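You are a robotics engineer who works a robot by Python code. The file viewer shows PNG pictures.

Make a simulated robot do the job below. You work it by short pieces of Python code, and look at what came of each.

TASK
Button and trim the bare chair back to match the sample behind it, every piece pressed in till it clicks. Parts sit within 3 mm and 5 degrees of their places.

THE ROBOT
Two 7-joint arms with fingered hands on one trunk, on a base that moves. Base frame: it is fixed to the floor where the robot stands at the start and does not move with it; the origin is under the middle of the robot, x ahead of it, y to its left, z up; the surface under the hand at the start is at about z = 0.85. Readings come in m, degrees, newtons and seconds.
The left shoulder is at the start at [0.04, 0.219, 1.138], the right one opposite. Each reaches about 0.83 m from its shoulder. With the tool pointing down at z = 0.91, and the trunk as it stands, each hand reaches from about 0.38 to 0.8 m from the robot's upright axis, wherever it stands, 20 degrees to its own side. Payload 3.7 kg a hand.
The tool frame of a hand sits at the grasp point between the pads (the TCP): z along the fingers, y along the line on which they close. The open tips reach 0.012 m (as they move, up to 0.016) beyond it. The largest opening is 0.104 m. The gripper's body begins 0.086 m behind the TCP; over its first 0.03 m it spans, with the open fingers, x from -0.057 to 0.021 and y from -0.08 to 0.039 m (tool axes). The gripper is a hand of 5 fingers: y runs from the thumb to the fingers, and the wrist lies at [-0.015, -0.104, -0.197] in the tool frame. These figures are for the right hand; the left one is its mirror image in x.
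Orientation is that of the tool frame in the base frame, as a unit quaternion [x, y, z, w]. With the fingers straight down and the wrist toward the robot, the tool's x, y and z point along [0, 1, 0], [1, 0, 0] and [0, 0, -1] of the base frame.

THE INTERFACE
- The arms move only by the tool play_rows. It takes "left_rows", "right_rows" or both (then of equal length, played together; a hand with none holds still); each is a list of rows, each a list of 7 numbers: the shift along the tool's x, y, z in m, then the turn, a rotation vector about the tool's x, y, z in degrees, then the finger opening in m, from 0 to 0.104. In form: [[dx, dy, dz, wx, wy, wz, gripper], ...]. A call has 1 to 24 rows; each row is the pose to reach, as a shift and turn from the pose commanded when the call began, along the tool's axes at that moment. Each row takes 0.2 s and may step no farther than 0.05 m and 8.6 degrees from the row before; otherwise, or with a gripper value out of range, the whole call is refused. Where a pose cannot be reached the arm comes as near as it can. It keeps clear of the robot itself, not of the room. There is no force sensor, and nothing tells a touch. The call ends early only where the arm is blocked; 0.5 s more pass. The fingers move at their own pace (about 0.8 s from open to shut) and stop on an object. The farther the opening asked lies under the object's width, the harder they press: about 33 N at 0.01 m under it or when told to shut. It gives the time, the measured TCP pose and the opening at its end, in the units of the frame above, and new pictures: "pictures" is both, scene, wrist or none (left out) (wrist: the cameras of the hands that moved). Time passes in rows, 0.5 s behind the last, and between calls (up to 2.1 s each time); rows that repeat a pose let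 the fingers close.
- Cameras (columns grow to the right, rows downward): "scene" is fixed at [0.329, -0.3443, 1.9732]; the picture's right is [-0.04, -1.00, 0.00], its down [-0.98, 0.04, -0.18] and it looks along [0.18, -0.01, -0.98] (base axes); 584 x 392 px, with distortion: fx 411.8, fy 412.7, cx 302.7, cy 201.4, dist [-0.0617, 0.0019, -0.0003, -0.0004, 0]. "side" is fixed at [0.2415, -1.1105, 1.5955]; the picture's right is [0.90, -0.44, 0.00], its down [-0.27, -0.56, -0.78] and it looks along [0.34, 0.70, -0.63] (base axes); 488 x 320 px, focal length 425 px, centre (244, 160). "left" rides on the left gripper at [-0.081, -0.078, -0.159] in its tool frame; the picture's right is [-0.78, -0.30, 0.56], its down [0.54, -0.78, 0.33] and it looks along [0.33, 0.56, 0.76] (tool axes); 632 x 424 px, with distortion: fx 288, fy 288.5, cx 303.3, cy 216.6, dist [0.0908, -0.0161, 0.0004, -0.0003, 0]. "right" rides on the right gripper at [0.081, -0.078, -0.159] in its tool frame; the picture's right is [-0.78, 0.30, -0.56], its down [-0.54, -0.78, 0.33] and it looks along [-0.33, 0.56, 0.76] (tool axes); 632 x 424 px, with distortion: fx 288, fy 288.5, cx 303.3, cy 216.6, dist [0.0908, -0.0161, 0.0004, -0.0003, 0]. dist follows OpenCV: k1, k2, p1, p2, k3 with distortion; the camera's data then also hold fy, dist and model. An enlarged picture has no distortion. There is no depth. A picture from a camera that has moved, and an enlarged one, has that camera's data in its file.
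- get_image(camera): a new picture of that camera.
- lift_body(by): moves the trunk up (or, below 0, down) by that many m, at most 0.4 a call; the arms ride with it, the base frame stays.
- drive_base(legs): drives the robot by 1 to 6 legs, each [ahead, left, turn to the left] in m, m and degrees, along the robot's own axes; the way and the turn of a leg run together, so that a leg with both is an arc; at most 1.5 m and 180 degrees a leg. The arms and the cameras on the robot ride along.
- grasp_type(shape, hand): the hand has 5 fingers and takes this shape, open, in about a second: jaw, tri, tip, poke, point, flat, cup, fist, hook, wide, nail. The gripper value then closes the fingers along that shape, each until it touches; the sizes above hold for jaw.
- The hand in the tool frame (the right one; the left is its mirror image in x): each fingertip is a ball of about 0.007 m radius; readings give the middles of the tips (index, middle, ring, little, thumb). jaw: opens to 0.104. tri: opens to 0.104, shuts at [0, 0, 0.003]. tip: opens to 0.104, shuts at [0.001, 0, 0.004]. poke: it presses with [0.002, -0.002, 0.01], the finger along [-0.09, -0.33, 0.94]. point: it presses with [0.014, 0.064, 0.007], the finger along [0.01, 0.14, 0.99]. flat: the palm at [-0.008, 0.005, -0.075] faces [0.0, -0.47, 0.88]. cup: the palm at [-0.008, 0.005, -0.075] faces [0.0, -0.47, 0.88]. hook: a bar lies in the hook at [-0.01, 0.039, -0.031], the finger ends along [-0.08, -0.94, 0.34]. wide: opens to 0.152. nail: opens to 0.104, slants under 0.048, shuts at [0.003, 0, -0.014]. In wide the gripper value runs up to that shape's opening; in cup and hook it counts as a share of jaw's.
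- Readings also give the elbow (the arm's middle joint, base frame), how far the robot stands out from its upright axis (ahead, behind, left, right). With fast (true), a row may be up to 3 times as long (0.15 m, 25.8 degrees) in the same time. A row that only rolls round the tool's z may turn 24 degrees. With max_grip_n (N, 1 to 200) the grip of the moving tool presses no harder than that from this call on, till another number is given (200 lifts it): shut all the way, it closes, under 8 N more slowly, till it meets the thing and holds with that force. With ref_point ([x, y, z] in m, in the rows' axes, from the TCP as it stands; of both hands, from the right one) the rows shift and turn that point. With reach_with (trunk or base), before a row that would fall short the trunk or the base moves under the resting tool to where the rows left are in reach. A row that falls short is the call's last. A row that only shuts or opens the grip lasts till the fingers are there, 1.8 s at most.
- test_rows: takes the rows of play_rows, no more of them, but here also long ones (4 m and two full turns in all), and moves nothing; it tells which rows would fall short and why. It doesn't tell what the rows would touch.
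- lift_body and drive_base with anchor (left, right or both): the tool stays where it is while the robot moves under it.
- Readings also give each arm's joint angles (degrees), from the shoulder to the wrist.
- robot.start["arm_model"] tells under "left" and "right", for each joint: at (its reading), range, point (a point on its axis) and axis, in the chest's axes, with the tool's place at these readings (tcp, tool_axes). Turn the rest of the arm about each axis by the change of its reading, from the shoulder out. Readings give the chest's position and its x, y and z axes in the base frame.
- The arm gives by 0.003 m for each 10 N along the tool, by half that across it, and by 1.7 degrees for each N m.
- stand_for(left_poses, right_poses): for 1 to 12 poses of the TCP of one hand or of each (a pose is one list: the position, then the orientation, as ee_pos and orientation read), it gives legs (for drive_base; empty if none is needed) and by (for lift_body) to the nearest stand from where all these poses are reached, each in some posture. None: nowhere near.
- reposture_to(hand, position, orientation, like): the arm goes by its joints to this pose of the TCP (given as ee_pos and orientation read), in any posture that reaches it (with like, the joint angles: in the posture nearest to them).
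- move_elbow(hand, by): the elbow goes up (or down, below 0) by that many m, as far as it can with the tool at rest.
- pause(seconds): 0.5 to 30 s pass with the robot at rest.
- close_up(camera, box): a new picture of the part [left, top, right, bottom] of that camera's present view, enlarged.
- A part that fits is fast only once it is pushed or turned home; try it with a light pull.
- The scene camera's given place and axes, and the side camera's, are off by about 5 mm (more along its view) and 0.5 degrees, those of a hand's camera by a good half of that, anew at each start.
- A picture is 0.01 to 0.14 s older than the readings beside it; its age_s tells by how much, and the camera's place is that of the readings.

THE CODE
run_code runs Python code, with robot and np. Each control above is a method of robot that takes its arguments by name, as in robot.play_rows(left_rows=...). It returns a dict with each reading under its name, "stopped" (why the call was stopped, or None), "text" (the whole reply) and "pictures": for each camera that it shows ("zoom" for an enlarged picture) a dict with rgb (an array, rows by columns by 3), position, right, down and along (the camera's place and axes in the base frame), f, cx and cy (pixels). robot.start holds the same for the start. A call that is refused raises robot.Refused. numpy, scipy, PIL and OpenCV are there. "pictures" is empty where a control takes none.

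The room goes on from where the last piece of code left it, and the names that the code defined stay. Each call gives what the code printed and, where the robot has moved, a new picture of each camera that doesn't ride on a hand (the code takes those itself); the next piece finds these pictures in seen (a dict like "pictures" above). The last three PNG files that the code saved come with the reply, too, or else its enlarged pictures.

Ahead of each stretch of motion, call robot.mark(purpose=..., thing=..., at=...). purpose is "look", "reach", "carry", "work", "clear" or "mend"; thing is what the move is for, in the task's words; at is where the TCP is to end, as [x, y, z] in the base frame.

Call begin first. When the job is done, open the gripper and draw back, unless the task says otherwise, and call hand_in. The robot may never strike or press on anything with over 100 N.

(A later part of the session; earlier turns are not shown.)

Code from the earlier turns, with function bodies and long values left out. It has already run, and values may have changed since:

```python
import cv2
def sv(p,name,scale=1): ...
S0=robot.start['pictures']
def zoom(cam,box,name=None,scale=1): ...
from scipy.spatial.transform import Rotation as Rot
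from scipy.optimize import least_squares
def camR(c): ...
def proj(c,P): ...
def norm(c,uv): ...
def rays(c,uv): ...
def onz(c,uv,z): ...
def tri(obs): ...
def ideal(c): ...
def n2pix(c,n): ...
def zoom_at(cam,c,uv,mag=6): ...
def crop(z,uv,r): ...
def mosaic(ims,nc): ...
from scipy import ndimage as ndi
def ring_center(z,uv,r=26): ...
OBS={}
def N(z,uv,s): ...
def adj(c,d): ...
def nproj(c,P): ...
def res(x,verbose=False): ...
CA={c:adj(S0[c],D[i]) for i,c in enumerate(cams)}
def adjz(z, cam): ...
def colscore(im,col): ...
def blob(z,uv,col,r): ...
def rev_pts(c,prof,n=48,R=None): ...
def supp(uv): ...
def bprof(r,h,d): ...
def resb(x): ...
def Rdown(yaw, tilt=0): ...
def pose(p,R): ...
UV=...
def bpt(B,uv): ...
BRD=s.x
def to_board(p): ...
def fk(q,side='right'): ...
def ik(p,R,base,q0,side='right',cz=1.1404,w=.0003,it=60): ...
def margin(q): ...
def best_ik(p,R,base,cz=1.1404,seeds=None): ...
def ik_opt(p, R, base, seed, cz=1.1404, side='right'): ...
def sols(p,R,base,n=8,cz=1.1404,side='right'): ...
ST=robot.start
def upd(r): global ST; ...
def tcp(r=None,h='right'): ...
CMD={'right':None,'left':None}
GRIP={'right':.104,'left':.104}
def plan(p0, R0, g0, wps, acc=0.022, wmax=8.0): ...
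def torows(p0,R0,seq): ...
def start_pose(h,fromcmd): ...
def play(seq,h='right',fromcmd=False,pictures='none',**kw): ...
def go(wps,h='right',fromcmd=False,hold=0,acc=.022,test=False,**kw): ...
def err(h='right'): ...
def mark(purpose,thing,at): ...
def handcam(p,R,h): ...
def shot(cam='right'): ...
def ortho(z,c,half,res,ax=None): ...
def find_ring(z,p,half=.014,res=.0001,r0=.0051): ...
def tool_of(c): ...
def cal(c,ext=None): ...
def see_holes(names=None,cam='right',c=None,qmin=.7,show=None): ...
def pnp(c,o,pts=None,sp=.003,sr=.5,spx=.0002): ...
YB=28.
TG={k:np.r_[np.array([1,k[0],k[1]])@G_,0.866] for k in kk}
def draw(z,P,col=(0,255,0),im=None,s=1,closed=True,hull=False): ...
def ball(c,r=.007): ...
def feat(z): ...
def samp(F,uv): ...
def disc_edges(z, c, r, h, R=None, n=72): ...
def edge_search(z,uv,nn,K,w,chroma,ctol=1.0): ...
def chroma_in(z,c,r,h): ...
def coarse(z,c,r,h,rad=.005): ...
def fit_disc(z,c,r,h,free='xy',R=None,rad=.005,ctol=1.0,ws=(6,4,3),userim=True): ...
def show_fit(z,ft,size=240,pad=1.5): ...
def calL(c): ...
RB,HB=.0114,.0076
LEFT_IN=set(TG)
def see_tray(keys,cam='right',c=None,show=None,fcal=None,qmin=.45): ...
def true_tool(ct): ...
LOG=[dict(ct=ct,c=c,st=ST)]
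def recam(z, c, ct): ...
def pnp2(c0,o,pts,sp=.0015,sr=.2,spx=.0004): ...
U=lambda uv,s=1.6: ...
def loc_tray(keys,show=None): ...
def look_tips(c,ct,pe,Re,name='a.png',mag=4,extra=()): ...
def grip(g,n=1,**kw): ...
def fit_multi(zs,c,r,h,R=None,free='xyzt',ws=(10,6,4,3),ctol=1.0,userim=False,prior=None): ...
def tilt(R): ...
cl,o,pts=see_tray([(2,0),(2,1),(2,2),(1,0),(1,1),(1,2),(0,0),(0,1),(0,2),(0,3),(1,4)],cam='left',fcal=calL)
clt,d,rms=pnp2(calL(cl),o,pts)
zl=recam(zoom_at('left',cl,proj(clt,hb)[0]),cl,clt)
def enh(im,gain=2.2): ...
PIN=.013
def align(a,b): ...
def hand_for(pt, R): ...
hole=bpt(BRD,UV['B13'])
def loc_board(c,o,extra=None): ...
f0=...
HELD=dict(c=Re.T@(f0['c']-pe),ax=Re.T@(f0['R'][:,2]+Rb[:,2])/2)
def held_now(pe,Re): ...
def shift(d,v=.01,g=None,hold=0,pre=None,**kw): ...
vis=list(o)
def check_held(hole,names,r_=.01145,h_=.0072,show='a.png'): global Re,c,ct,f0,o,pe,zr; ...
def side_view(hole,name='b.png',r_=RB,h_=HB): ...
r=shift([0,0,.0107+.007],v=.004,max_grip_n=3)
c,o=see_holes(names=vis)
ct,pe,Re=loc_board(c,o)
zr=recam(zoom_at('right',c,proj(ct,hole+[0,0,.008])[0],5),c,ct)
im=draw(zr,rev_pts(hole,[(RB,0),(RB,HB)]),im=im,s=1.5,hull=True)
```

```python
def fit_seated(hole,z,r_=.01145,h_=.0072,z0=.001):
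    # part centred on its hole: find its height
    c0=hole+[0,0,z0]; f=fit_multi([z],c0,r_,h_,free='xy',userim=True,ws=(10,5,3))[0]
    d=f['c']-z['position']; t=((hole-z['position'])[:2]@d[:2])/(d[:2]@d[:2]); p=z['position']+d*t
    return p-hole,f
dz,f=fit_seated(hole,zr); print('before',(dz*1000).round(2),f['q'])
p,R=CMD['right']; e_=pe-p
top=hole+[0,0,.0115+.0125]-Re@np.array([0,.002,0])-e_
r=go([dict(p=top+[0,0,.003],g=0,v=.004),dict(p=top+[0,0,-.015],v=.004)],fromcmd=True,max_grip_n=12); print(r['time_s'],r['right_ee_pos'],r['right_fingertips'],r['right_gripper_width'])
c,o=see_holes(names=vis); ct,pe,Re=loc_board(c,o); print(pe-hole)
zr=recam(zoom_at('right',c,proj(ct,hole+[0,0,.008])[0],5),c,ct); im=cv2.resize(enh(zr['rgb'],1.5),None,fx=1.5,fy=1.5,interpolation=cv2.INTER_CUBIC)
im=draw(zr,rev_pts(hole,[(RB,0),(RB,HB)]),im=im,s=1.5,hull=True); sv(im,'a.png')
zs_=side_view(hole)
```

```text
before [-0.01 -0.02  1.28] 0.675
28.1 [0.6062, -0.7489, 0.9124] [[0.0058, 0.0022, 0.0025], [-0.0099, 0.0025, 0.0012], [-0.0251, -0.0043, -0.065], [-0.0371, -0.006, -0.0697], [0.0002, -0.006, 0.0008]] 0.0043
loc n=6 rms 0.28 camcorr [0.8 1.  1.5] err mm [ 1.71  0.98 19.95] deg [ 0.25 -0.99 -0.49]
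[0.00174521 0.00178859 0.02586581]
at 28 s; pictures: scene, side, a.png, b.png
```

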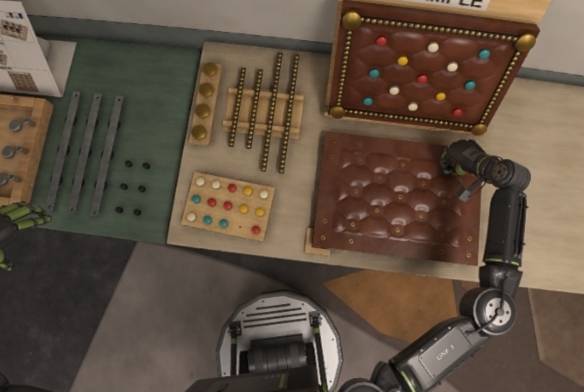

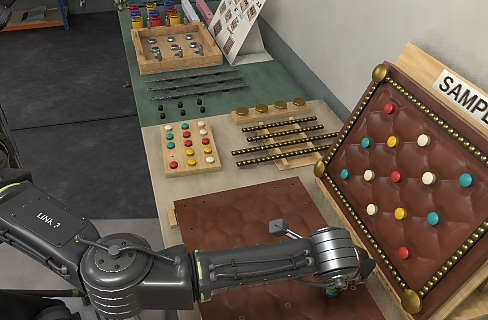

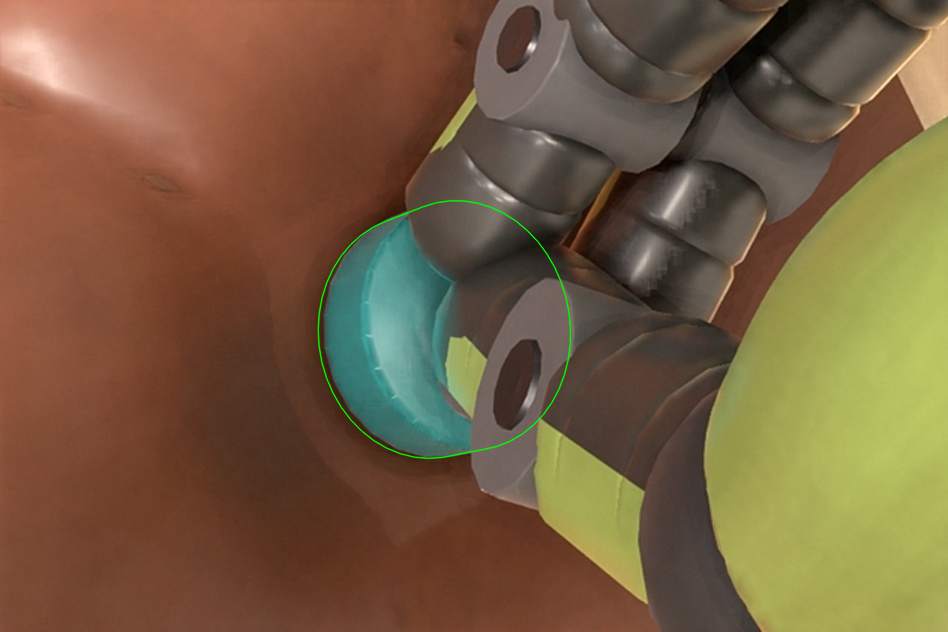

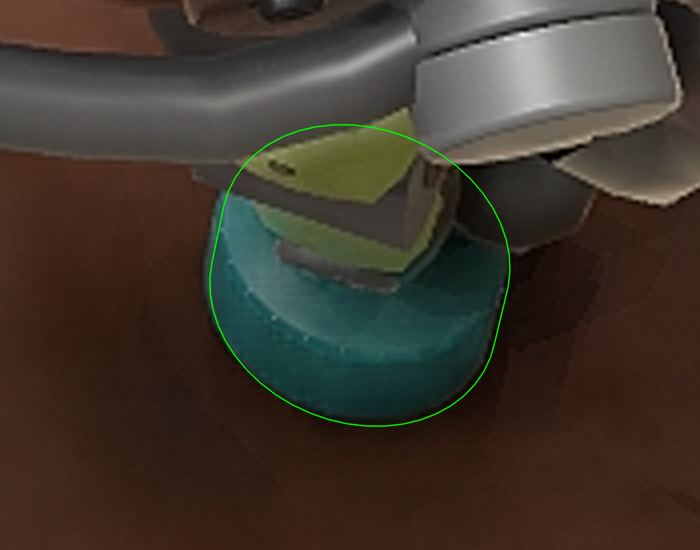

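```python
dz,f=fit_seated(hole,zr); print('pressed',(dz*1000).round(2),f['q'])
LEFT_IN.discard((2,3)); PLACED={'B13':'T'}
def hover_tray(k): return TG[k]+[0,0,.030]-Rdown(YB)@np.array([0,0,0.])
k=(2,2); tgt=hover_tray(k); p,R=CMD['right']
mark('reach','teal button',tgt)
r=go([dict(p=p+[0,0,.075],g=.02,v=.03,b=.035),dict(p=tgt+[0,-.01,.055],R=Rdown(YB),g=.036,b=.05),dict(p=tgt,v=.025)],fromcmd=True); print(r['time_s'],r['right_gripper_width'])
def seated_check(names,show='a.png',r_=.01145,h_=.0072):
    ims=[]
    for n_ in names:
        hole=bpt(BRD,UV[n_]); zs=[adjz(zoom_at(cam,S0[cam],proj(CA[cam],hole)[0]),cam) for cam in ('scene','side')]
        fs=fit_multi(zs,hole+[0,0,.001],r_,h_,free='xyz',userim=False,ws=(5,3,2)); print(n_,((fs[0]['c']-hole)*1000).round(2),[round(f['q'],2) for f in fs]); ims+=[show_fit(z,f,240,1.8) for z,f in zip(zs,fs)]
    sv(mosaic(ims,4),show)
seated_check(['B13'])
c,ct,pe,Re=loc_tray([(2,0),(2,1),(2,2),(1,0),(1,1),(0,0),(0,1)])
```

```text
pressed [0.01 0.03 0.92] 0.6666666666666666
32.7 0.0332
B13 [-0.79 -0.1   2.19] [np.float64(1.0), np.float64(1.0)]
loc n=5 rms 0.28 err mm [1.4  0.84 1.75] deg [-0.3   0.22  0.  ]
at 33 s; pictures: scene, side, a.png
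```

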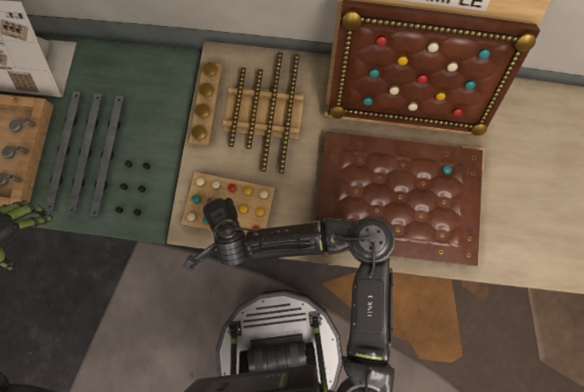

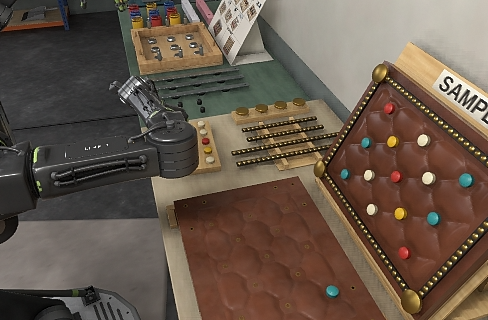

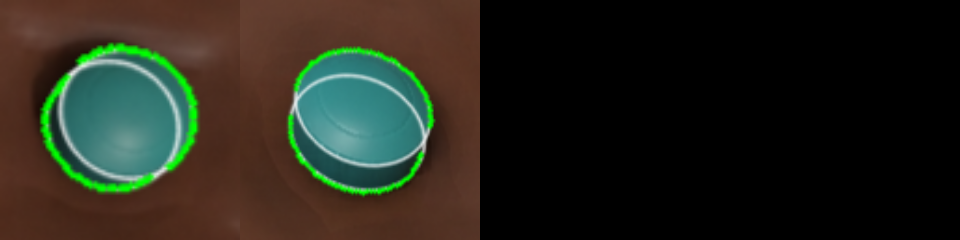

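```python
HOLD=np.array([.0002,.0005,0])
def tray_hole(z,p):
    im=ortho(z,p,.009,.0001).astype(float); f=ndi.gaussian_filter(im,(1,1,0)); s=f.sum(2)+15; F=np.dstack([f/s[...,None]*8,np.log(s)*1.5]); n=im.shape[0]//2
    th=np.linspace(0,2*np.pi,48,endpoint=False); d=np.c_[np.cos(th),np.sin(th)]
    g=np.arange(-45,46,2.); dd=np.array([(a,b) for a in g for b in g])+n
    sc_=np.minimum(np.linalg.norm(samp(F,dd[:,None]+d[None]*33)-samp(F,dd[:,None]+d[None]*25),axis=2),.5).mean(1); c0=dd[sc_.argmax()]
    rs=np.arange(20,40,.5); pr=samp(F,c0+d[:,None,:]*rs[None,:,None]); gr=np.linalg.norm(ndi.gaussian_filter1d(pr,2,axis=1,order=1),axis=2); j=gr.argmax(1); ok=gr.max(1)>.015
    if ok.sum()<25: return None,0,0
    E=(c0+d*rs[j][:,None])[ok]; s_=least_squares(lambda x:np.linalg.norm(E-x[:2],axis=1)-x[2],np.r_[c0,29.],loss='cauchy')
    return p+np.r_[(s_.x[:2]-n)*.0001,0],(np.abs(s_.fun)<2).sum()/48,s_.x[2]*.0001
def hand_hides(cc,P,r=0):
    # rough outline of the hand in the right camera's picture
    poly=np.array([(283,232),(325,178),(372,160),(415,160),(632,290),(632,424),(440,424),(400,330),(335,345),(275,322),(272,296),(318,300),(330,270),(305,272)],np.float32)
    uv=proj(cc,P)[0]; return cv2.pointPolygonTest(poly,(float(uv[0]),float(uv[1])),True)>-r
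def loc_tray(keys=None,show=None,skip=()):
    c=shot(); cc=cal(c); H,W=c['rgb'].shape[:2]
    def okp(k,m):
        uv=proj(cc,TG[k]+[0,0,.004])[0]; return 18<uv[0]<W-18 and 18<uv[1]<H-18 and not hand_hides(cc,TG[k]+[0,0,.004],m)
    ks=[k for k in LEFT_IN if k not in skip and okp(k,8)][:8]
    _,o,pts=see_tray(ks,c=c,show=show,qmin=.4)
    if len(o)<6:
        for k in [k for k in TG if k not in LEFT_IN and k not in skip and okp(k,6)][:8-len(o)]:
            p=TG[k]+[0,0,TRAYDZ]; z=cal(zoom_at('right',c,proj(cc,p)[0])); pp,q,rr=tray_hole(z,p)
            if q>.75 and .0025<rr<.0034: o[k]=nproj(z,pp)[0]; pts[k]=p
    ct,d,rms=pnp2(cc,o,pts); pe,Re=true_tool(ct); LOG.append(dict(ct=ct,c=c,st=ST,cmd=CMD['right']))
    print('tray n=%d rms %.2f'%(len(o),rms),'camcorr',(d[:3]*1000).round(1),'err mm',((pe-CMD['right'][0])*1000).round(2),'deg',Rot.from_matrix(Re@CMD['right'][1].T).as_rotvec(degrees=True).round(2))
    return c,ct,pe,Re
TRAYDZ=-.0005
z=recam(zoom_at('right',c,proj(ct,TG[2,3])[0]),c,ct); pp,q,rr=tray_hole(z,TG[2,3]+[0,0,TRAYDZ]); print('tray hole',pp is not None and (pp-TG[2,3])*1000,q,rr)
def pick_button(k,pe,name):
    global HELD,c,ct,Re,zr
    tgt=TG[k]+[0,0,.0133]-Rdown(YB)@HOLD; p,R=CMD['right']; pc=p+tgt-pe
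    mark('reach',name,tgt)
    seq=plan(p,R,GRIP['right'],[dict(p=np.r_[pc[:2],(p[2]+pc[2])/2+.002],v=.01,b=.004),dict(p=pc,g=.034,v=.007)])
    seq.append((pc,R,0.)); r=play(seq,fromcmd=True,max_grip_n=12); print('closed',r['time_s'],r['right_gripper_width'])
    c,ct,pe,Re=loc_tray(skip=[k])
    zr=recam(zoom_at('right',c,proj(ct,TG[k]+[0,0,.004])[0]),c,ct)
    f=fit_multi([zr],TG[k],.01145,.0072,free='xy',userim=True,ws=(10,5,3))[0]
    HELD=dict(c=Re.T@(f['c']-pe),ax=Re.T@np.array([0,0,1.])); print('in hand',(HELD['c']*1000).round(2),'moved',((f['c']-TG[k])*1000).round(2),round(f['q'],2))
    sv(show_fit(zr,f,400,2.2),'c.png'); LEFT_IN.discard(k)
    return pe
ERRB=np.array([-.001,-.0017,.003])
def carry_to(n_,name,yaw=None,gap=.006):
    global hole
    hole=bpt(BRD,UV[n_]); Rh=Rdown(YB if yaw is None else yaw); ph=hole+[0,0,PIN+gap]-Rh@HELD['c']
    mark('carry',name,ph); ph=ph-ERRB; p,R=CMD['right']
    wps=[dict(p=p+[0,0,.018],v=.012,b=.003),dict(p=p+[0.003,-.006,.082],b=.045),dict(p=ph+[-.003,.006,.045],R=Rh,b=.035),dict(p=ph+[0,0,.006],v=.025,b=.002),dict(p=ph,v=.004)]
    r=go(wps,fromcmd=True); print('over',n_,r['time_s'],r['right_gripper_width'],r['right_joint angles'])
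def free_holes(cc=None):
    cc=cc or cal(shot()); out=[]
    for k in UV:
        if k in PLACED: continue
        p=bpt(BRD,UV[k]); q=(p-cc['position'])@camR(cc)
        if q[2]<.05 or np.hypot(q[0],q[1])/q[2]>1.25: continue
        uv=proj(cc,p)[0]
        if 12<uv[0]<620 and 12<uv[1]<412 and not hand_hides(cc,p,0): out.append(k)
    return out
pe=pick_button((2,2),pe,'teal button')
```

```text
tray hole [-0.19142262  0.47341254 -0.5       ] 0.7291666666666666 0.0029564228158056
closed 34.4 0.0155
tray n=5 rms 0.40 camcorr [-0.7  1.6  0.4] err mm [ 1.86 -1.83  3.64] deg [-0.01 -0.02 -0.07]
in hand [ 2.72  1.34 15.19] moved [ 0.03 -0.05  0.  ] 1.23
at 34 s; pictures: scene, side, c.png
```

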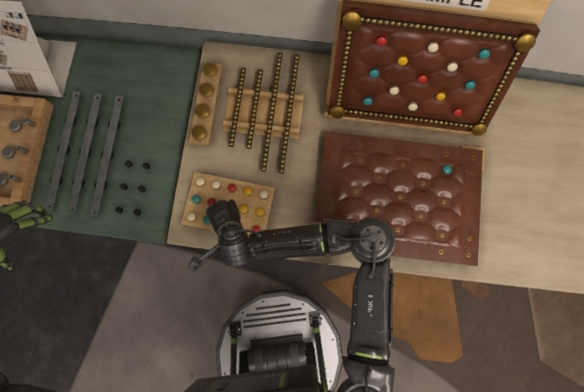

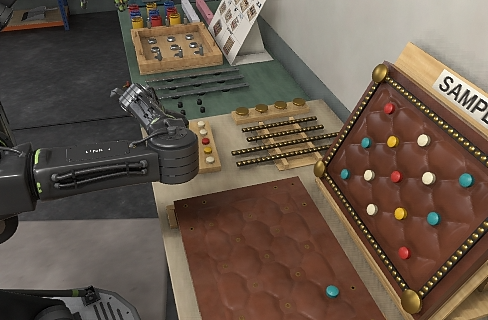

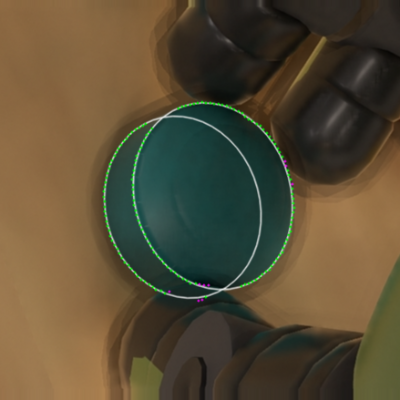

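```python
print(ST['text'])
c,ct,pe,Re=loc_tray(skip=[(2,2)],show='c.png')
zz=look_tips(c,ct,pe,Re,extra=[rev_pts(TG[2,2],[(RB,HB)]),rev_pts(TG[2,2],[(RB,0)])])
zz2=recam(zoom_at('left',cl,proj(clt,pe)[0]),cl,clt); sv(zz2,'b.png',1.6)
```

```text
time_s: 34.4
left_ee_pos: [0.4179, 0.2021, 1.1715]
left_orientation: [0.887, 0.461, 0.0, 0.001]
left_gripper_width: 0.1037
left_shape: jaw
left_fingertips: [[-0.0063, 0.0579, 0.0027], [0.0117, 0.0587, 0.0044], [0.0276, 0.0599, 0.0], [0.0429, 0.0565, -0.0189], [-0.0002, -0.0587, 0.0013]]
left_joint angles: [103.3, 72.1, -60.5, 85.2, 106.3, -97.7, -18.6]
left_elbow: [0.121, 0.2861, 1.1724]
right_ee_pos: [0.4827, -0.1415, 0.8809]
right_orientation: [0.515, 0.857, -0.001, 0.001]
right_gripper_width: 0.0155
right_shape: tri
right_fingertips: [[0.009, 0.0168, 0.0046], [-0.0093, 0.0133, 0.004], [-0.0248, -0.0073, -0.056], [-0.0363, -0.0075, -0.0613], [-0.0009, -0.0178, 0.0032]]
right_joint angles: [86.5, 16.4, -97.2, 104.3, 48.9, -69.9, 74.4]
right_elbow: [0.3952, -0.4947, 1.1132]
right joints allow a turn about the tool's z of: [130.0, -160.0]
trunk travel left (down, up): [-0.371, 0.101]
robot x, y, heading: [0.0218, -0.2393, 5.2]
stands out: [0.524, 0.361, 0.58, 0.345]
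chest position: [0.0219, -0.2366, 1.1379]
chest axes: [[0.996, 0.0889, -0.0014], [-0.0889, 0.996, -0.0016], [0.0012, 0.0017, 1.0]]
tray n=5 rms 0.40 camcorr [-0.8  1.6  0.4] err mm [ 1.86 -1.83  3.65] deg [-0.02 -0.03 -0.07]
at 34 s; pictures: c.png, a.png, b.png
```

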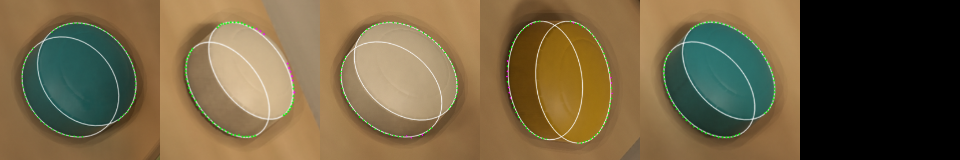

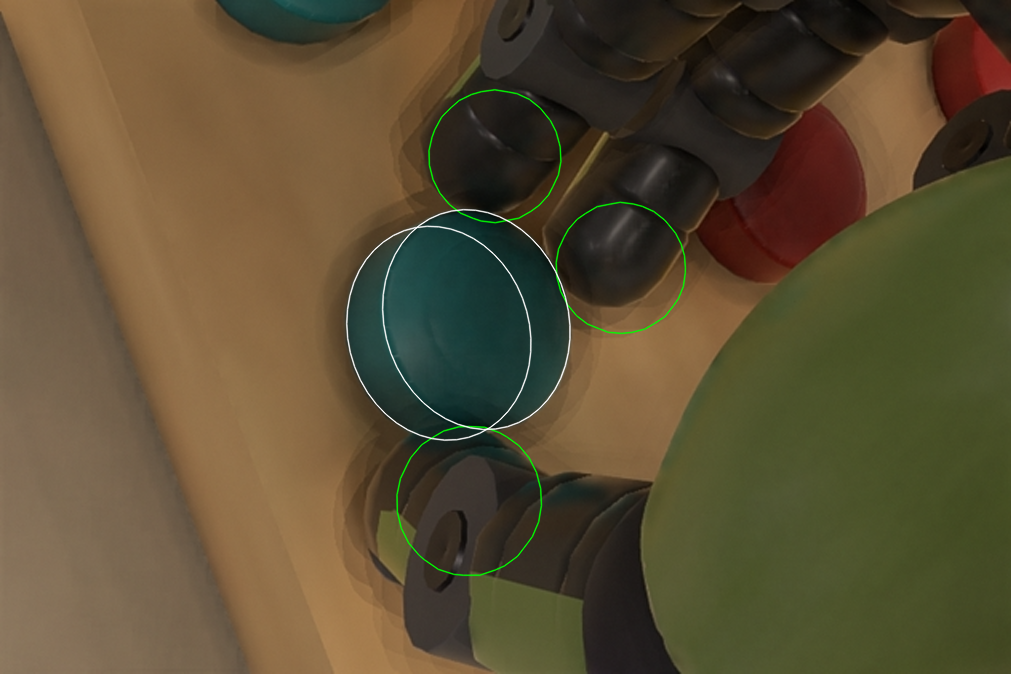

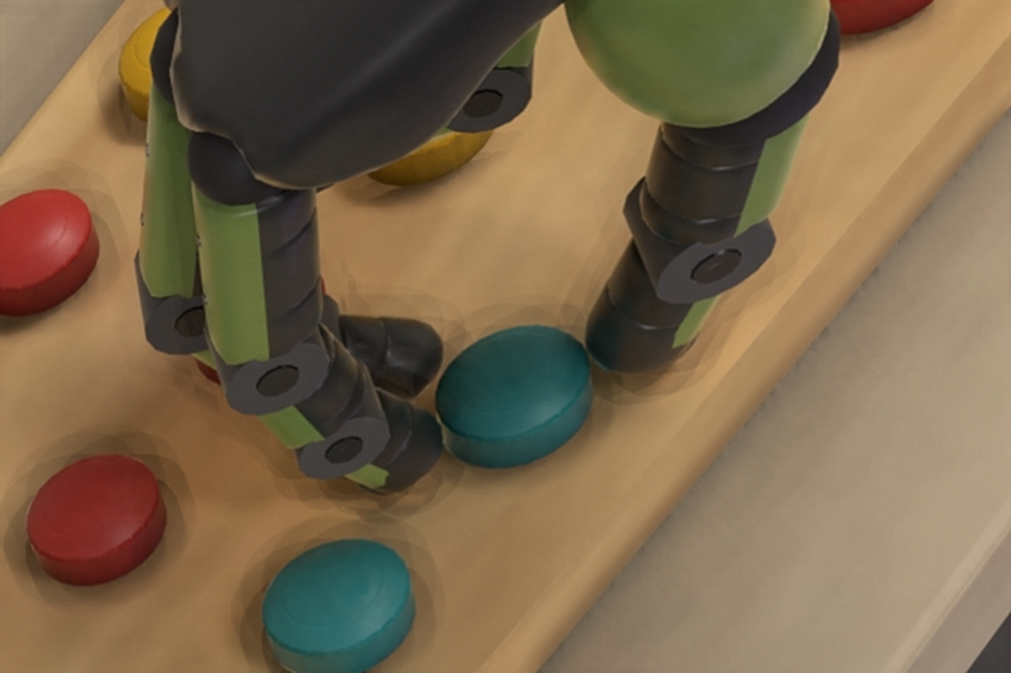

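```python
k=(2,2)
d=TG[k]+[0,0,.0145]-Re@HOLD-pe; print(d)
r=shift(d,v=.004,hold=1); print(r['time_s'],r['right_gripper_width'],r['right_fingertips'])
def measure_pick(k):
    global HELD,c,ct,pe,Re,zr
    c,ct,pe,Re=loc_tray(skip=[k])
    zr=recam(zoom_at('right',c,proj(ct,TG[k]+[0,0,.004])[0]),c,ct)
    f=fit_multi([zr],TG[k],.01145,.0072,free='xy',userim=True,ws=(10,5,3))[0]
    HELD=dict(c=Re.T@(f['c']-pe),ax=Re.T@np.array([0,0,1.])); print('in hand',(HELD['c']*1000).round(2),'moved',((f['c']-TG[k])*1000).round(2),round(f['q'],2))
    sv(show_fit(zr,f,400,2.2),'c.png'); LEFT_IN.discard(k)
measure_pick(k)
zz2=recam(zoom_at('left',cl,proj(clt,pe)[0]),cl,clt); sv(zz2,'b.png',1.2)
```

```text
[-0.00046007  0.00267222 -0.00070016]
35.3 0.0128 [[0.0098, 0.0142, 0.0045], [-0.0087, 0.011, 0.0028], [-0.025, -0.0077, -0.0598], [-0.0365, -0.0075, -0.0665], [-0.002, -0.0157, 0.003]]
tray n=5 rms 0.39 camcorr [-0.1  1.   0.4] err mm [ 2.08 -2.23  4.14] deg [-0.19 -0.06 -0.16]
in hand [ 1.61  0.52 14.99] moved [-0.4   0.81  0.  ] 0.77
at 35 s; pictures: scene, side, c.png, b.png
```

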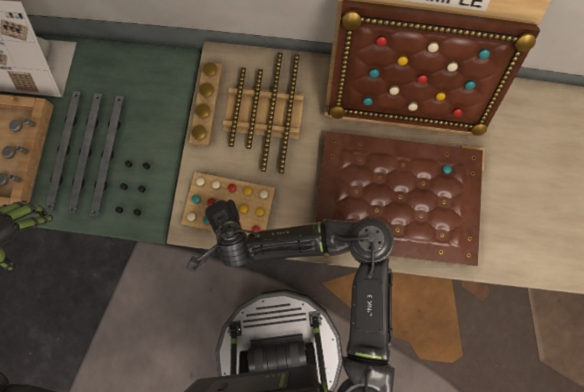

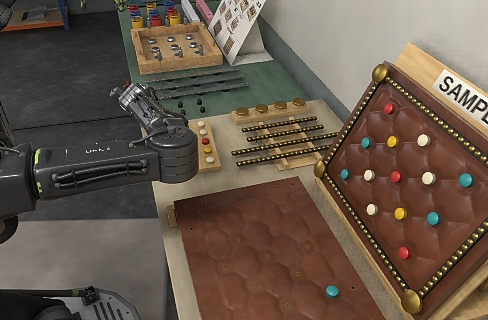

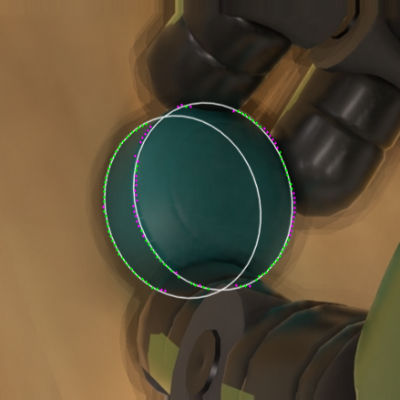

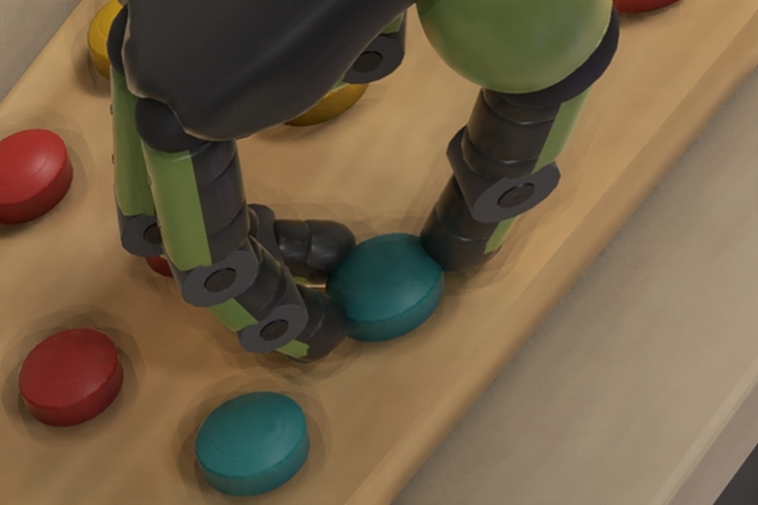

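```python
def loc_left():
    global cl,clt
    cl=shot('left'); cc=calL(cl); p=pe
    # keep clear of what the right hand hides
    ks=[k for k in LEFT_IN if (TG[k]-p)[1]>.025 or np.linalg.norm((TG[k]-p)[:2])>.12][:7]
    _,o,pts=see_tray(ks,cam='left',c=cl,fcal=calL,qmin=.55)
    c0=adj(cc,np.zeros(6)); clt,d,rms=pnp2(c0,o,pts); print('left n',len(o),'rms',round(rms,2),(d[:3]*1000).round(1)); return clt
def measure_lifted(k,show='a.png'):
    global HELD,c,ct,pe,Re,zr,zl,f0
    c,ct,pe,Re=loc_tray(); loc_left(); hb,Rb=held_now(pe,Re)
    zr=recam(zoom_at('right',c,proj(ct,hb)[0]),c,ct); zl=recam(zoom_at('left',cl,proj(clt,hb)[0]),cl,clt)
    for zs,free in (([zr],'xyt'),([zl],'xyt'),([zr,zl],'xyzt')):
        fs=fit_multi(zs,hb,.01145,.0072,R=Rb,free=free,userim=True,ws=(14,8,4,3)); f0=fs[0]
        print(len(zs),((f0['c']-hb)*1000).round(2),'tilt',tilt(f0['R']),[round(f['q'],2) for f in fs],'tip',((f0['c']-f0['R'][:,2]*PIN-hb)*1000).round(2))
    a=show_fit(zr,fs[0],480,1.7); im=cv2.resize(zl['rgb'].astype(np.uint8),None,fx=3,fy=3,interpolation=cv2.INTER_CUBIC)
    for r_,h_ in ((.0022,-PIN),(.01145,0),(.01145,.0072)): im=draw(zl,rev_pts(f0['c'],[(r_,h_)],R=f0['R']),im=im,s=3)
    b=crop({'rgb':im},(proj(zl,f0['c'])[0]+.5)*3-.5,240)[:480,:480]; sv(mosaic([a,b],2),show)
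    HELD=dict(c=Re.T@(f0['c']-pe),ax=Re.T@f0['R'][:,2]); print('HELD',(HELD['c']*1000).round(2))
def lift_clear(n_,name,dz=.033):
    mark('carry',name,bpt(BRD,UV[n_])+[0,0,.034]); p,R=CMD['right']
    r=go([dict(p=p+[0,0,dz],v=.009)],fromcmd=True,hold=1); print('lifted',r['time_s'],r['right_gripper_width'])
lift_clear('B33','teal button'); measure_lifted(k)
```

```text
lifted 36.5 0.0118
tray n=6 rms 0.35 camcorr [0.9 0.6 0.2] err mm [ 0.1 -2.5  0.9] deg [-0.28  0.34 -0.04]
left n 5 rms 0.28 [-0.2 -0.4  0.2]
1 [-0.32  0.42  0.  ] tilt [0.28 2.37] [np.float64(1.02)] tip [ -0.39  -0.12 -12.99]
1 [-0.26  0.36  0.  ] tilt [-0.63  2.11] [np.float64(1.09)] tip [ -0.11  -0.12 -12.99]
2 [-0.41  0.46  0.16] tilt [0.23 2.23] [np.float64(1.01), np.float64(1.08)] tip [ -0.47  -0.05 -12.83]
HELD [ 2.21  0.36 14.83]
at 37 s; pictures: scene, side, a.png
```

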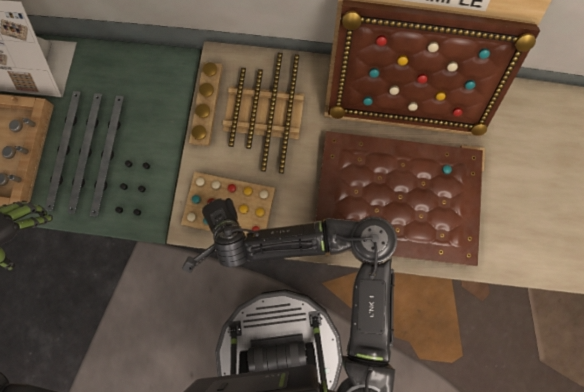

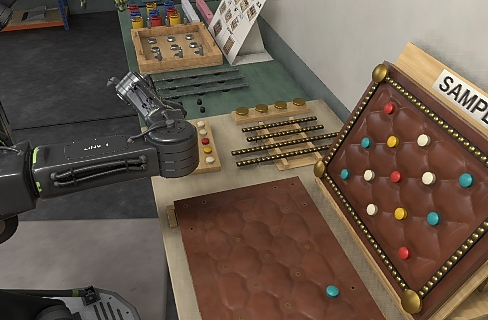

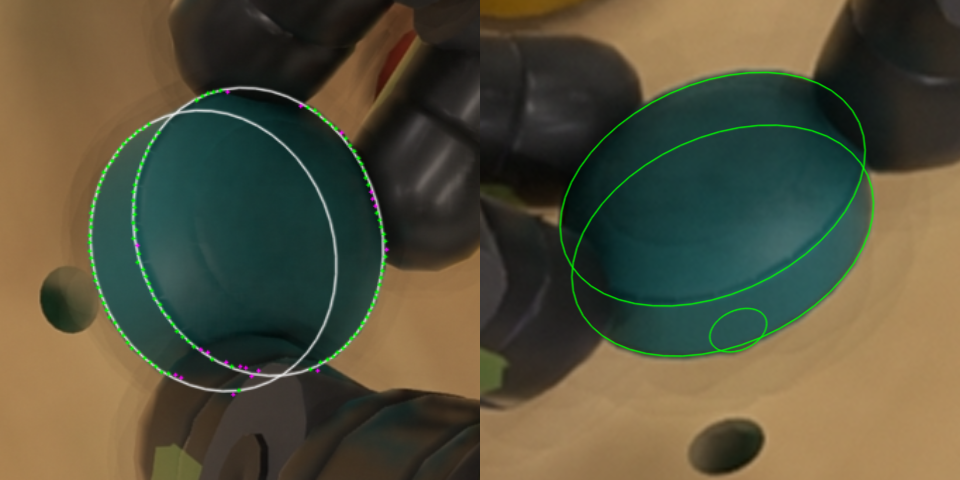

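```python
def carry_to(n_,name,yaw=None,gap=.005,lifted=False):
    global hole,vis
    hole=bpt(BRD,UV[n_]); Rh=Rdown(YB if yaw is None else yaw)
    if lifted: ph,Rh=hand_for(hole+[0,0,PIN+gap],Rh)
    else: ph=hole+[0,0,PIN+gap]-Rh@HELD['c']
    mark('carry',name,ph); ph=ph-ERRB; p,R=CMD['right']
    if lifted: wps=[dict(p=p+[0.003,-.006,.05],b=.04)]
    else: wps=[dict(p=p+[0,0,.016],v=.011,b=.003),dict(p=p+[0.002,-.004,.085],b=.05)]
    wps+=[dict(p=ph+[-.003,.006,.045],R=Rh,b=.035),dict(p=ph+[0,0,.006],v=.022,b=.002),dict(p=ph,v=.0035)]
    r=go(wps,fromcmd=True,hold=1); print('over',n_,r['time_s'],r['right_gripper_width'],r['right_joint angles'])
    vis=free_holes(); print(vis)
def check_held(hole,names,r_=.01145,h_=.0072,show='a.png',update=True):
    global c,o,ct,pe,Re,zr,f0,HELD
    c,o=see_holes(names=names); ct,pe,Re=loc_board(c,o); hb,Rb=held_now(pe,Re)
    zr=recam(zoom_at('right',c,proj(ct,hb)[0]),c,ct)
    f0=fit_multi([zr],hb,r_,h_,R=Rb,free='xyt',userim=True,ws=(14,8,4,3))[0]; tip=f0['c']-f0['R'][:,2]*PIN
    print('moved in hand',((f0['c']-hb)*1000).round(2),'tilt',tilt(f0['R']),'rms',round(f0['rms'],2),'q',round(f0['q'],2),'tip-hole',((tip-hole)*1000).round(2),'base-hole',((f0['c']-hole)*1000).round(2))
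    if update: HELD=dict(c=Re.T@(f0['c']-pe),ax=Re.T@f0['R'][:,2])
    if show: sv(show_fit(zr,f0,480,2.2),show)
    return tip
ERRB=np.array([-.001,-.003,.004])
carry_to('B33','teal button',lifted=True)
tip=check_held(hole,vis)
```

```text
over B33 40.9 0.012 [83.3, 87.9, -86.6, 79.1, 113.8, -56.5, -38.5]
['FL', 'B12', 'B21', 'B22', 'B32', 'B33', 'B41', 'B42', 'B52', 'B53']
loc n=9 rms 0.36 camcorr [1.2 0.5 2. ] err mm [-0.77 -2.02  4.15] deg [-0.46  0.24 -0.44]
moved in hand [-0.04  0.26 -0.  ] tilt [0.41 0.22] rms 0.51 q 0.88 tip-hole [0.05 1.08 5.13] base-hole [ 0.14  1.13 18.13]
at 41 s; pictures: scene, side, a.png
```

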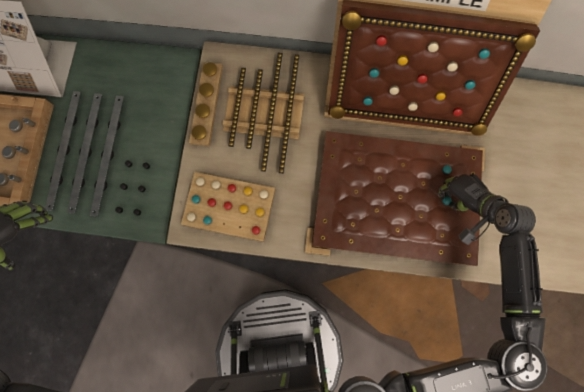

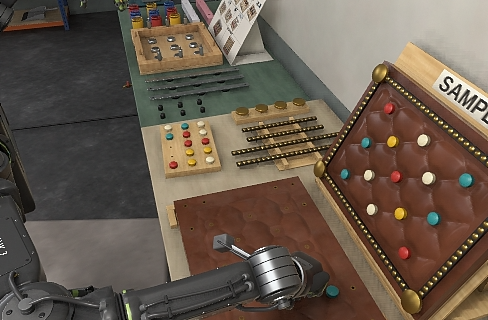

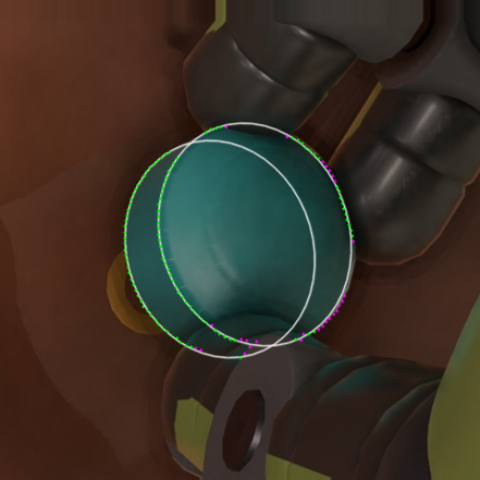

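```python
def feed(tip,name,depth=.004):
    mark('work',name,hole+[0,0,HELD['c'][2]+.001])
    d=hole-tip; r=shift([d[0],d[1],d[2]-depth],v=.003,pre=[d[0],d[1],min(d[2]+.003,-.0005)]); print('fed',r['time_s'])
feed(tip,'teal button')
tip=check_held(hole,vis,update=False)
```

```text
fed 42.0
loc n=8 rms 0.33 camcorr [1.7 1.4 3.8] err mm [ 0.11 -0.82  4.75] deg [-0.51  0.3  -0.49]
moved in hand [-0.13 -0.35  0.  ] tilt [0.83 1.56] rms 0.57 q 0.88 tip-hole [ 0.64  0.53 -3.4 ] base-hole [0.83 0.89 9.6 ]
at 42 s; pictures: scene, side, a.png
```

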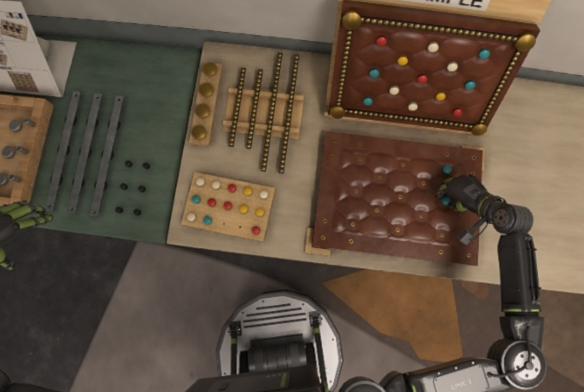

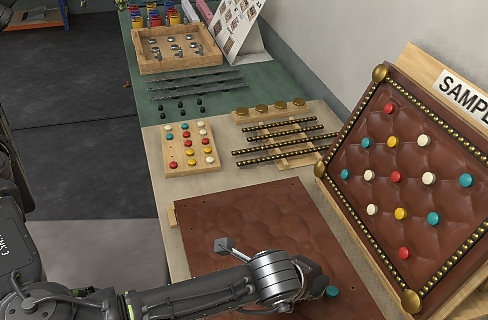

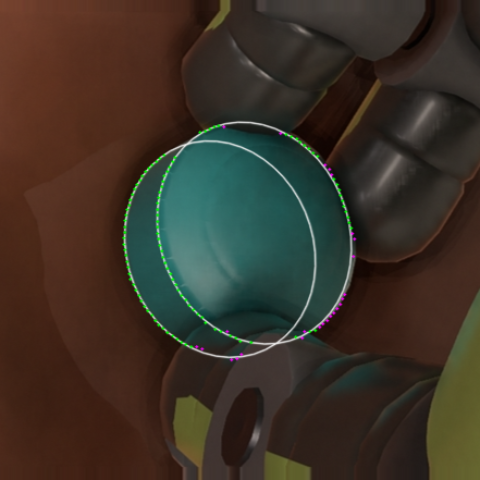

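```python
def press(over=.010,grip_n=20,seat=.0012):
    global E_FREE
    E_FREE=pe-CMD['right'][0]
    d=hole+[0,0,seat]-f0['c']; r=shift([d[0],d[1],d[2]-over],v=.004,pre=[d[0],d[1],d[2]*.5],max_grip_n=grip_n); print('pressed',r['time_s'])
def view_seat(show='a.png',r_=.01145,h_=.0072,z0=.0012):
    global c,o,ct,pe,Re,zr
    c,o=see_holes(names=vis); ct,pe,Re=loc_board(c,o)
    zr=recam(zoom_at('right',c,proj(ct,hole+[0,0,.005])[0]),c,ct); dz,f=fit_seated(hole,zr,r_,h_,z0); print('seat',(dz*1000).round(2),'q',round(f['q'],2),'tcp over hole',((pe-hole)*1000).round(1),'width',ST['right_gripper_width'])
    if show: sv(enh(show_fit(zr,f,480,2.2),1.3),show)
    return dz
def pull(over=.010,up=.007,grip_n=5):
    r=shift([0,0,over+up+.001],v=.004,max_grip_n=grip_n); print('pulled',r['time_s'])
press(); dz=view_seat('a.png')
if dz[2]<.002:
    pull(); dz=view_seat('b.png')
```

```text
pressed 43.5
loc n=8 rms 0.27 camcorr [1.6 1.7 2.9] err mm [ 0.08 -1.57 14.14] deg [-0.13 -0.49 -0.68]
seat [0.02 0.08 1.42] q 0.78 tcp over hole [ 0.9 -3.2 15.4] width 0.0119
pulled 45.0
loc n=8 rms 0.36 camcorr [3.  0.5 0.3] err mm [ 0.64 -1.46  2.06] deg [-0.01 -0.01 -0.04]
seat [0.01 0.05 1.52] q 0.88 tcp over hole [ 1.5 -3.1 21.3] width 0.0121
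at 45 s; pictures: scene, side, a.png, b.png
```

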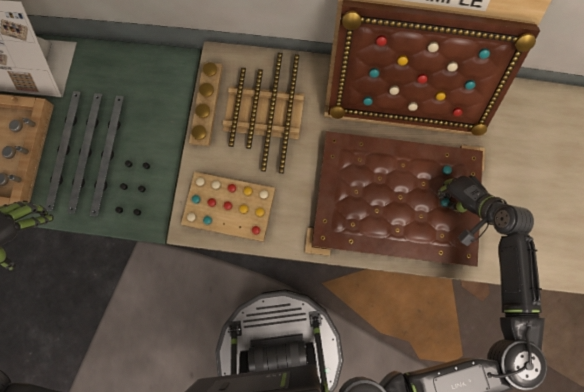

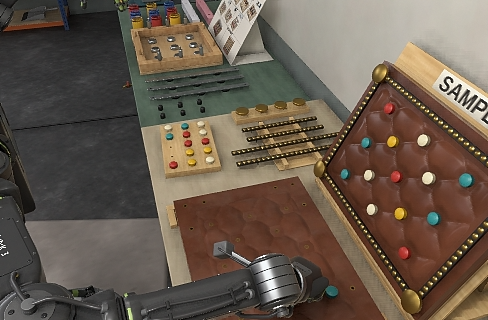

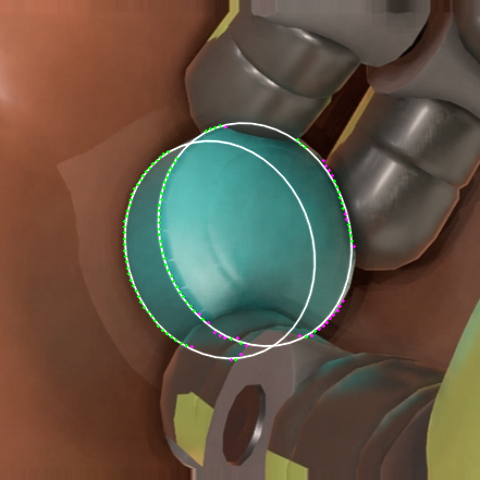

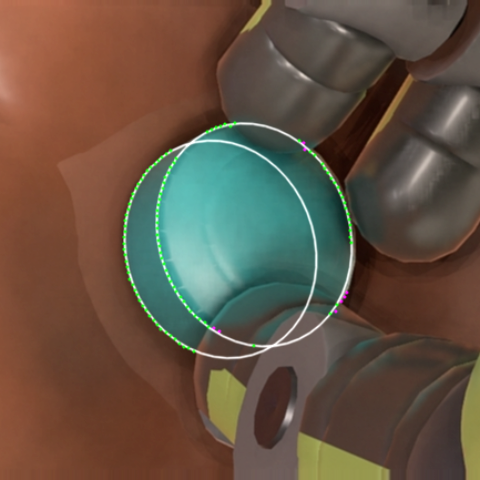

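```python
PLACED['B33']='T'
ERRT=np.array([.001,-.0018,.002])
def to_tray(k,name,up=.06):
    tgt=TG[k]+[0,0,.028]-Rdown(YB)@HOLD; p,R=CMD['right']
    mark('reach',name,tgt); tgt=tgt-ERRT
    r=go([dict(p=p+[0,0,.008],g=.03,v=.012,b=.003),dict(p=p+[-.002,.006,up],g=.036,b=.035),dict(p=tgt+[0,-.008,.06],R=Rdown(YB),b=.045),dict(p=tgt+[0,0,.005],v=.022,b=.002),dict(p=tgt,g=.035,v=.004)],fromcmd=True,hold=1); print('at tray',r['time_s'],r['right_gripper_width'],r['right_joint angles'])
to_tray((2,4),'red button')
def side_height(n_,r_=.01145,h_=.0072,z0=.0012,reps=2):
    hole=bpt(BRD,UV[n_])
    if ('side',n_) in OBS: hole=onz(ideal(CA['side']),OBS['side',n_],BRD[2])[0]
    out=[]
    for i in range(reps):
        z=adjz(zoom_at('side',S0['side'],proj(CA['side'],hole)[0]+[i*3,i*2]),'side'); f=fit_multi([z],hole+[0,0,z0],r_,h_,free='xy',userim=True,ws=(4,3,2))[0]
        d=f['c']-z['position']; t=((hole-z['position'])[:2]@d[:2])/(d[:2]@d[:2]); out.append(z['position']+d*t-hole)
    print(n_,(np.array(out)*1000).round(2).tolist(),round(f['q'],2)); return show_fit(z,f,300,1.6)
sv(mosaic([side_height('B13'),side_height('B33')],2),'a.png')
c,ct,pe,Re=loc_tray(skip=[])
```

```text
at tray 49.4 0.0337 [82.1, 33.0, -90.2, 120.1, 47.9, -74.4, 69.5]
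B13 [[-0.77, 0.78, -0.11], [-0.75, 0.76, -0.12]] 1.37
B33 [[-1.19, 0.87, 0.46], [-1.17, 0.86, 0.47]] 1.37
tray n=8 rms 0.43 camcorr [-0.3  1.1  0.4] err mm [ 1.59 -2.87  0.48] deg [ 0.11  0.17 -0.13]
at 49 s; pictures: scene, side, a.png
```

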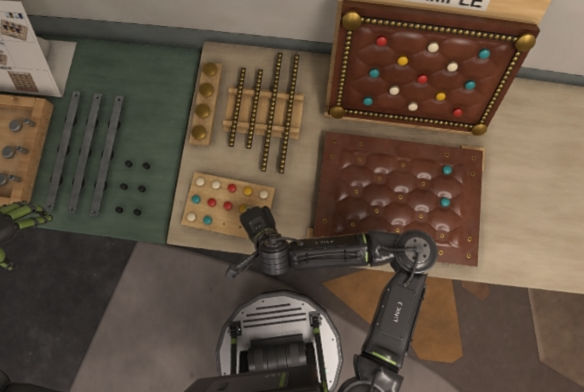

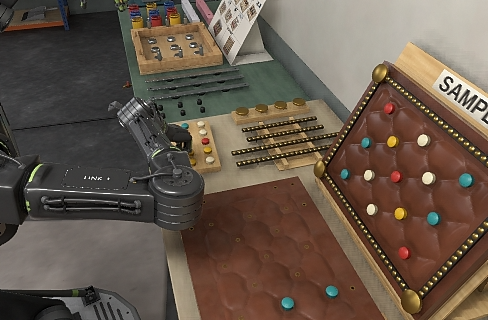

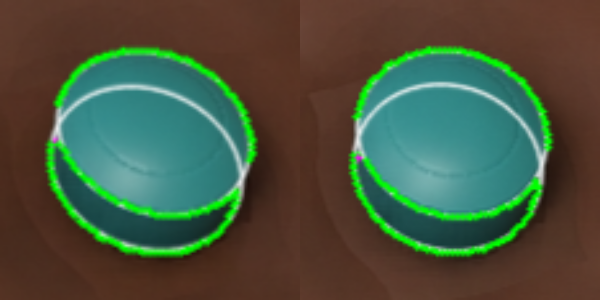

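```python
BRD0=BRD.copy()
def rebase_board(names=None,cams_=('scene','side'),upd_=True):
    global BRD
    dat=[]
    for cam in cams_:
        for k in names or UV:
            if k in PLACED: continue
            p=bpt(BRD,UV[k]); uv=proj(CA[cam],p)[0]; H,W=S0[cam]['rgb'].shape[:2]
            if not(6<uv[0]<W-6 and 6<uv[1]<H-6): continue
            z=adjz(zoom_at(cam,S0[cam],uv),cam); pp,q,im=find_ring(z,p,half=.012)
            if q>.6: dat.append((cam,k,pp))
    s=least_squares(lambda x:np.concatenate([(bpt([x[0],x[1],BRD[2],x[2]],UV[k])-pp)[:2]/.0002 for cam,k,pp in dat]),BRD[[0,1,3]],loss='soft_l1')
    print('board n',len(dat),'shift from start mm',((s.x[:2]-BRD0[:2])*1000).round(2),'deg',np.degrees(s.x[2]-BRD0[3]).round(3),'rms mm',round(np.sqrt(np.mean(s.fun**2))*.2,2))
    if upd_: BRD=np.array([s.x[0],s.x[1],BRD[2],s.x[2]])
    return dat
dat=rebase_board(['CFR','RF','FR','B22','B12','CFL','B11','B32','CNR','RN','B53'])
for cam,k,pp in dat: print(cam,k,((pp-bpt(BRD,UV[k]))*1000).round(2)[:2],((pp-bpt(BRD0,UV[k]))*1000).round(2)[:2])
def side_height(n_,r_=.01145,h_=.0072,z0=.0012,cam='side'):
    hole=bpt(BRD,UV[n_])
    z=adjz(zoom_at(cam,S0[cam],proj(CA[cam],hole)[0]),cam); f=fit_multi([z],hole+[0,0,z0],r_,h_,free='xy',userim=True,ws=(4,3,2))[0]
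    d=f['c']-z['position']; t=((hole-z['position'])[:2]@d[:2])/(d[:2]@d[:2]); out=z['position']+d*t-hole
    print(n_,cam,(out*1000).round(2),round(f['q'],2)); return show_fit(z,f,240,1.6)
sv(mosaic([side_height('B13'),side_height('B33')],2),'a.png')
```

```text
board n 17 shift from start mm [-1.38  0.04] deg -0.244 rms mm 0.13
scene CFR [-0.01  0.4 ] [-2.3 -0. ]
scene RF [0.08 0.25] [-2.19  0.04]
scene FR [-0.1   0.08] [-2.08 -0.37]
scene B22 [-0.16 -0.03] [-1.82 -0.14]
scene B12 [-0.01  0.02] [-1.45 -0.33]
scene CFL [-0.13 -0.08] [-0.78 -0.75]
scene B11 [-0.15 -0.1 ] [-1.09 -0.53]
scene B32 [-0.05 -0.15] [-1.43 -0.11]
scene CNR [0.01 0.03] [-2.1   0.77]
scene RN [0.12 0.05] [-2.02  0.6 ]
scene B53 [-0.08 -0.03] [-1.91  0.46]
side FR [0.13 0.1 ] [-1.85 -0.35]
side B22 [-0.08 -0.02] [-1.75 -0.13]
side B12 [0.1  0.04] [-1.35 -0.31]
side CFL [ 0.14 -0.31] [-0.52 -0.97]
side B11 [ 0.04 -0.22] [-0.9  -0.65]
side B32 [0.14 0.04] [-1.24  0.08]
B13 side [-0.06  0.06  2.21] 1.36
B33 side [-0.02  0.02  2.24] 1.37
at 49 s; pictures: a.png
```

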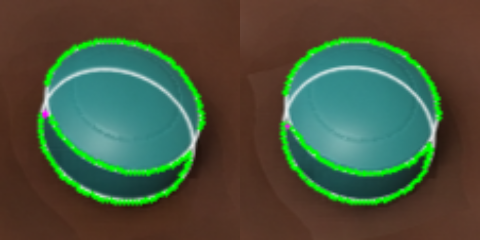

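```python
TRAYDZ=-.001
def pick_button(k,name):
    global c,ct,pe,Re
    tgt=TG[k]+[0,0,.0135]-Rdown(YB)@HOLD; p,R=CMD['right']; pc=p+tgt-pe
    mark('reach',name,tgt)
    r=go([dict(p=np.r_[pc[:2],p[2]*.6+pc[2]*.4],v=.006,b=.002),dict(p=pc,v=.005)],fromcmd=True)
    c,ct,pe,Re=loc_tray(skip=[k]); e=tgt-pe; print('down',r['time_s'],'left to go',(e*1000).round(2))
    if np.linalg.norm(e[:2])>.004 or abs(e[2])>.003: raise RuntimeError('off')
    p,R=CMD['right']; e[2]=0 if abs(e[2])<.0015 else e[2]*.6
    if np.linalg.norm(e)>.0009: r=play([(p+e,R,.031),(p+e,R,0.),(p+e,R,0.)],fromcmd=True,max_grip_n=12)
    else: r=grip(0.,max_grip_n=12)
    print('closed',r['time_s'],r['right_gripper_width']); measure_pick(k)
pick_button((2,4),'red button')
```

```text
tray n=8 rms 0.27 camcorr [1.6 1.5 0.7] err mm [ 2.26 -1.28  3.37] deg [ 0.11  0.19 -0.22]
down 50.3 left to go [-0.67 -1.58 -2.88]
closed 51.3 0.0246
tray n=8 rms 0.18 camcorr [0.1 0.7 0.4] err mm [ 0.64 -1.56  1.83] deg [ 0.19  0.13 -0.18]
in hand [-0.49  3.68 13.12] moved [ 1.49  0.65 -0.  ] 0.9
at 51 s; pictures: scene, side, c.png
```

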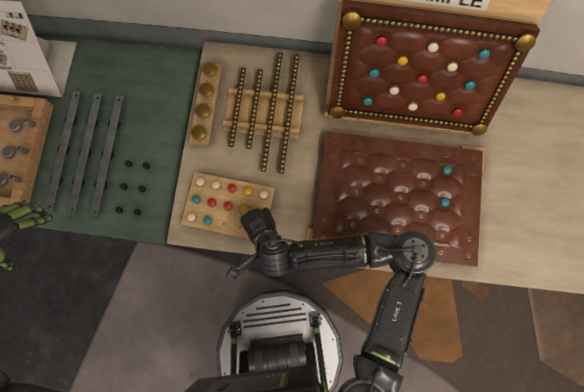

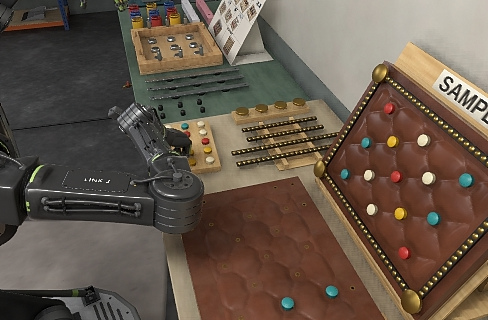

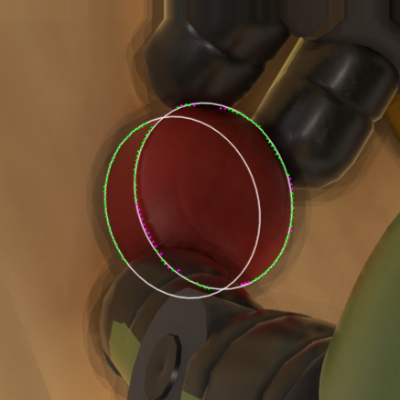

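```python
k=(2,4); d=TG[k]-Re@HOLD-pe; d[2]=0; print(d)
r=shift(d*.9,v=.004,hold=2); print(r['time_s'],r['right_gripper_width'],r['right_fingertips'])
measure_pick(k)
zz2=recam(zoom_at('left',cl,proj(clt,pe)[0]),cl,clt); sv(zz2,'b.png',1.2)
```

```text
[0.00161556 0.00027696 0.        ]
52.0 0.021 [[0.0083, 0.0163, 0.0031], [-0.0099, 0.016, 0.0029], [-0.0253, -0.0049, -0.0646], [-0.0376, -0.0063, -0.0703], [0.0009, -0.014, 0.0017]]
tray n=8 rms 0.28 camcorr [ 0.7  1.  -0.1] err mm [-0.21 -1.47  2.29] deg [ 0.18  0.1  -0.1 ]
in hand [-0.41  2.97 13.58] moved [ 1.43  0.72 -0.  ] 0.85
at 52 s; pictures: scene, side, c.png, b.png
```

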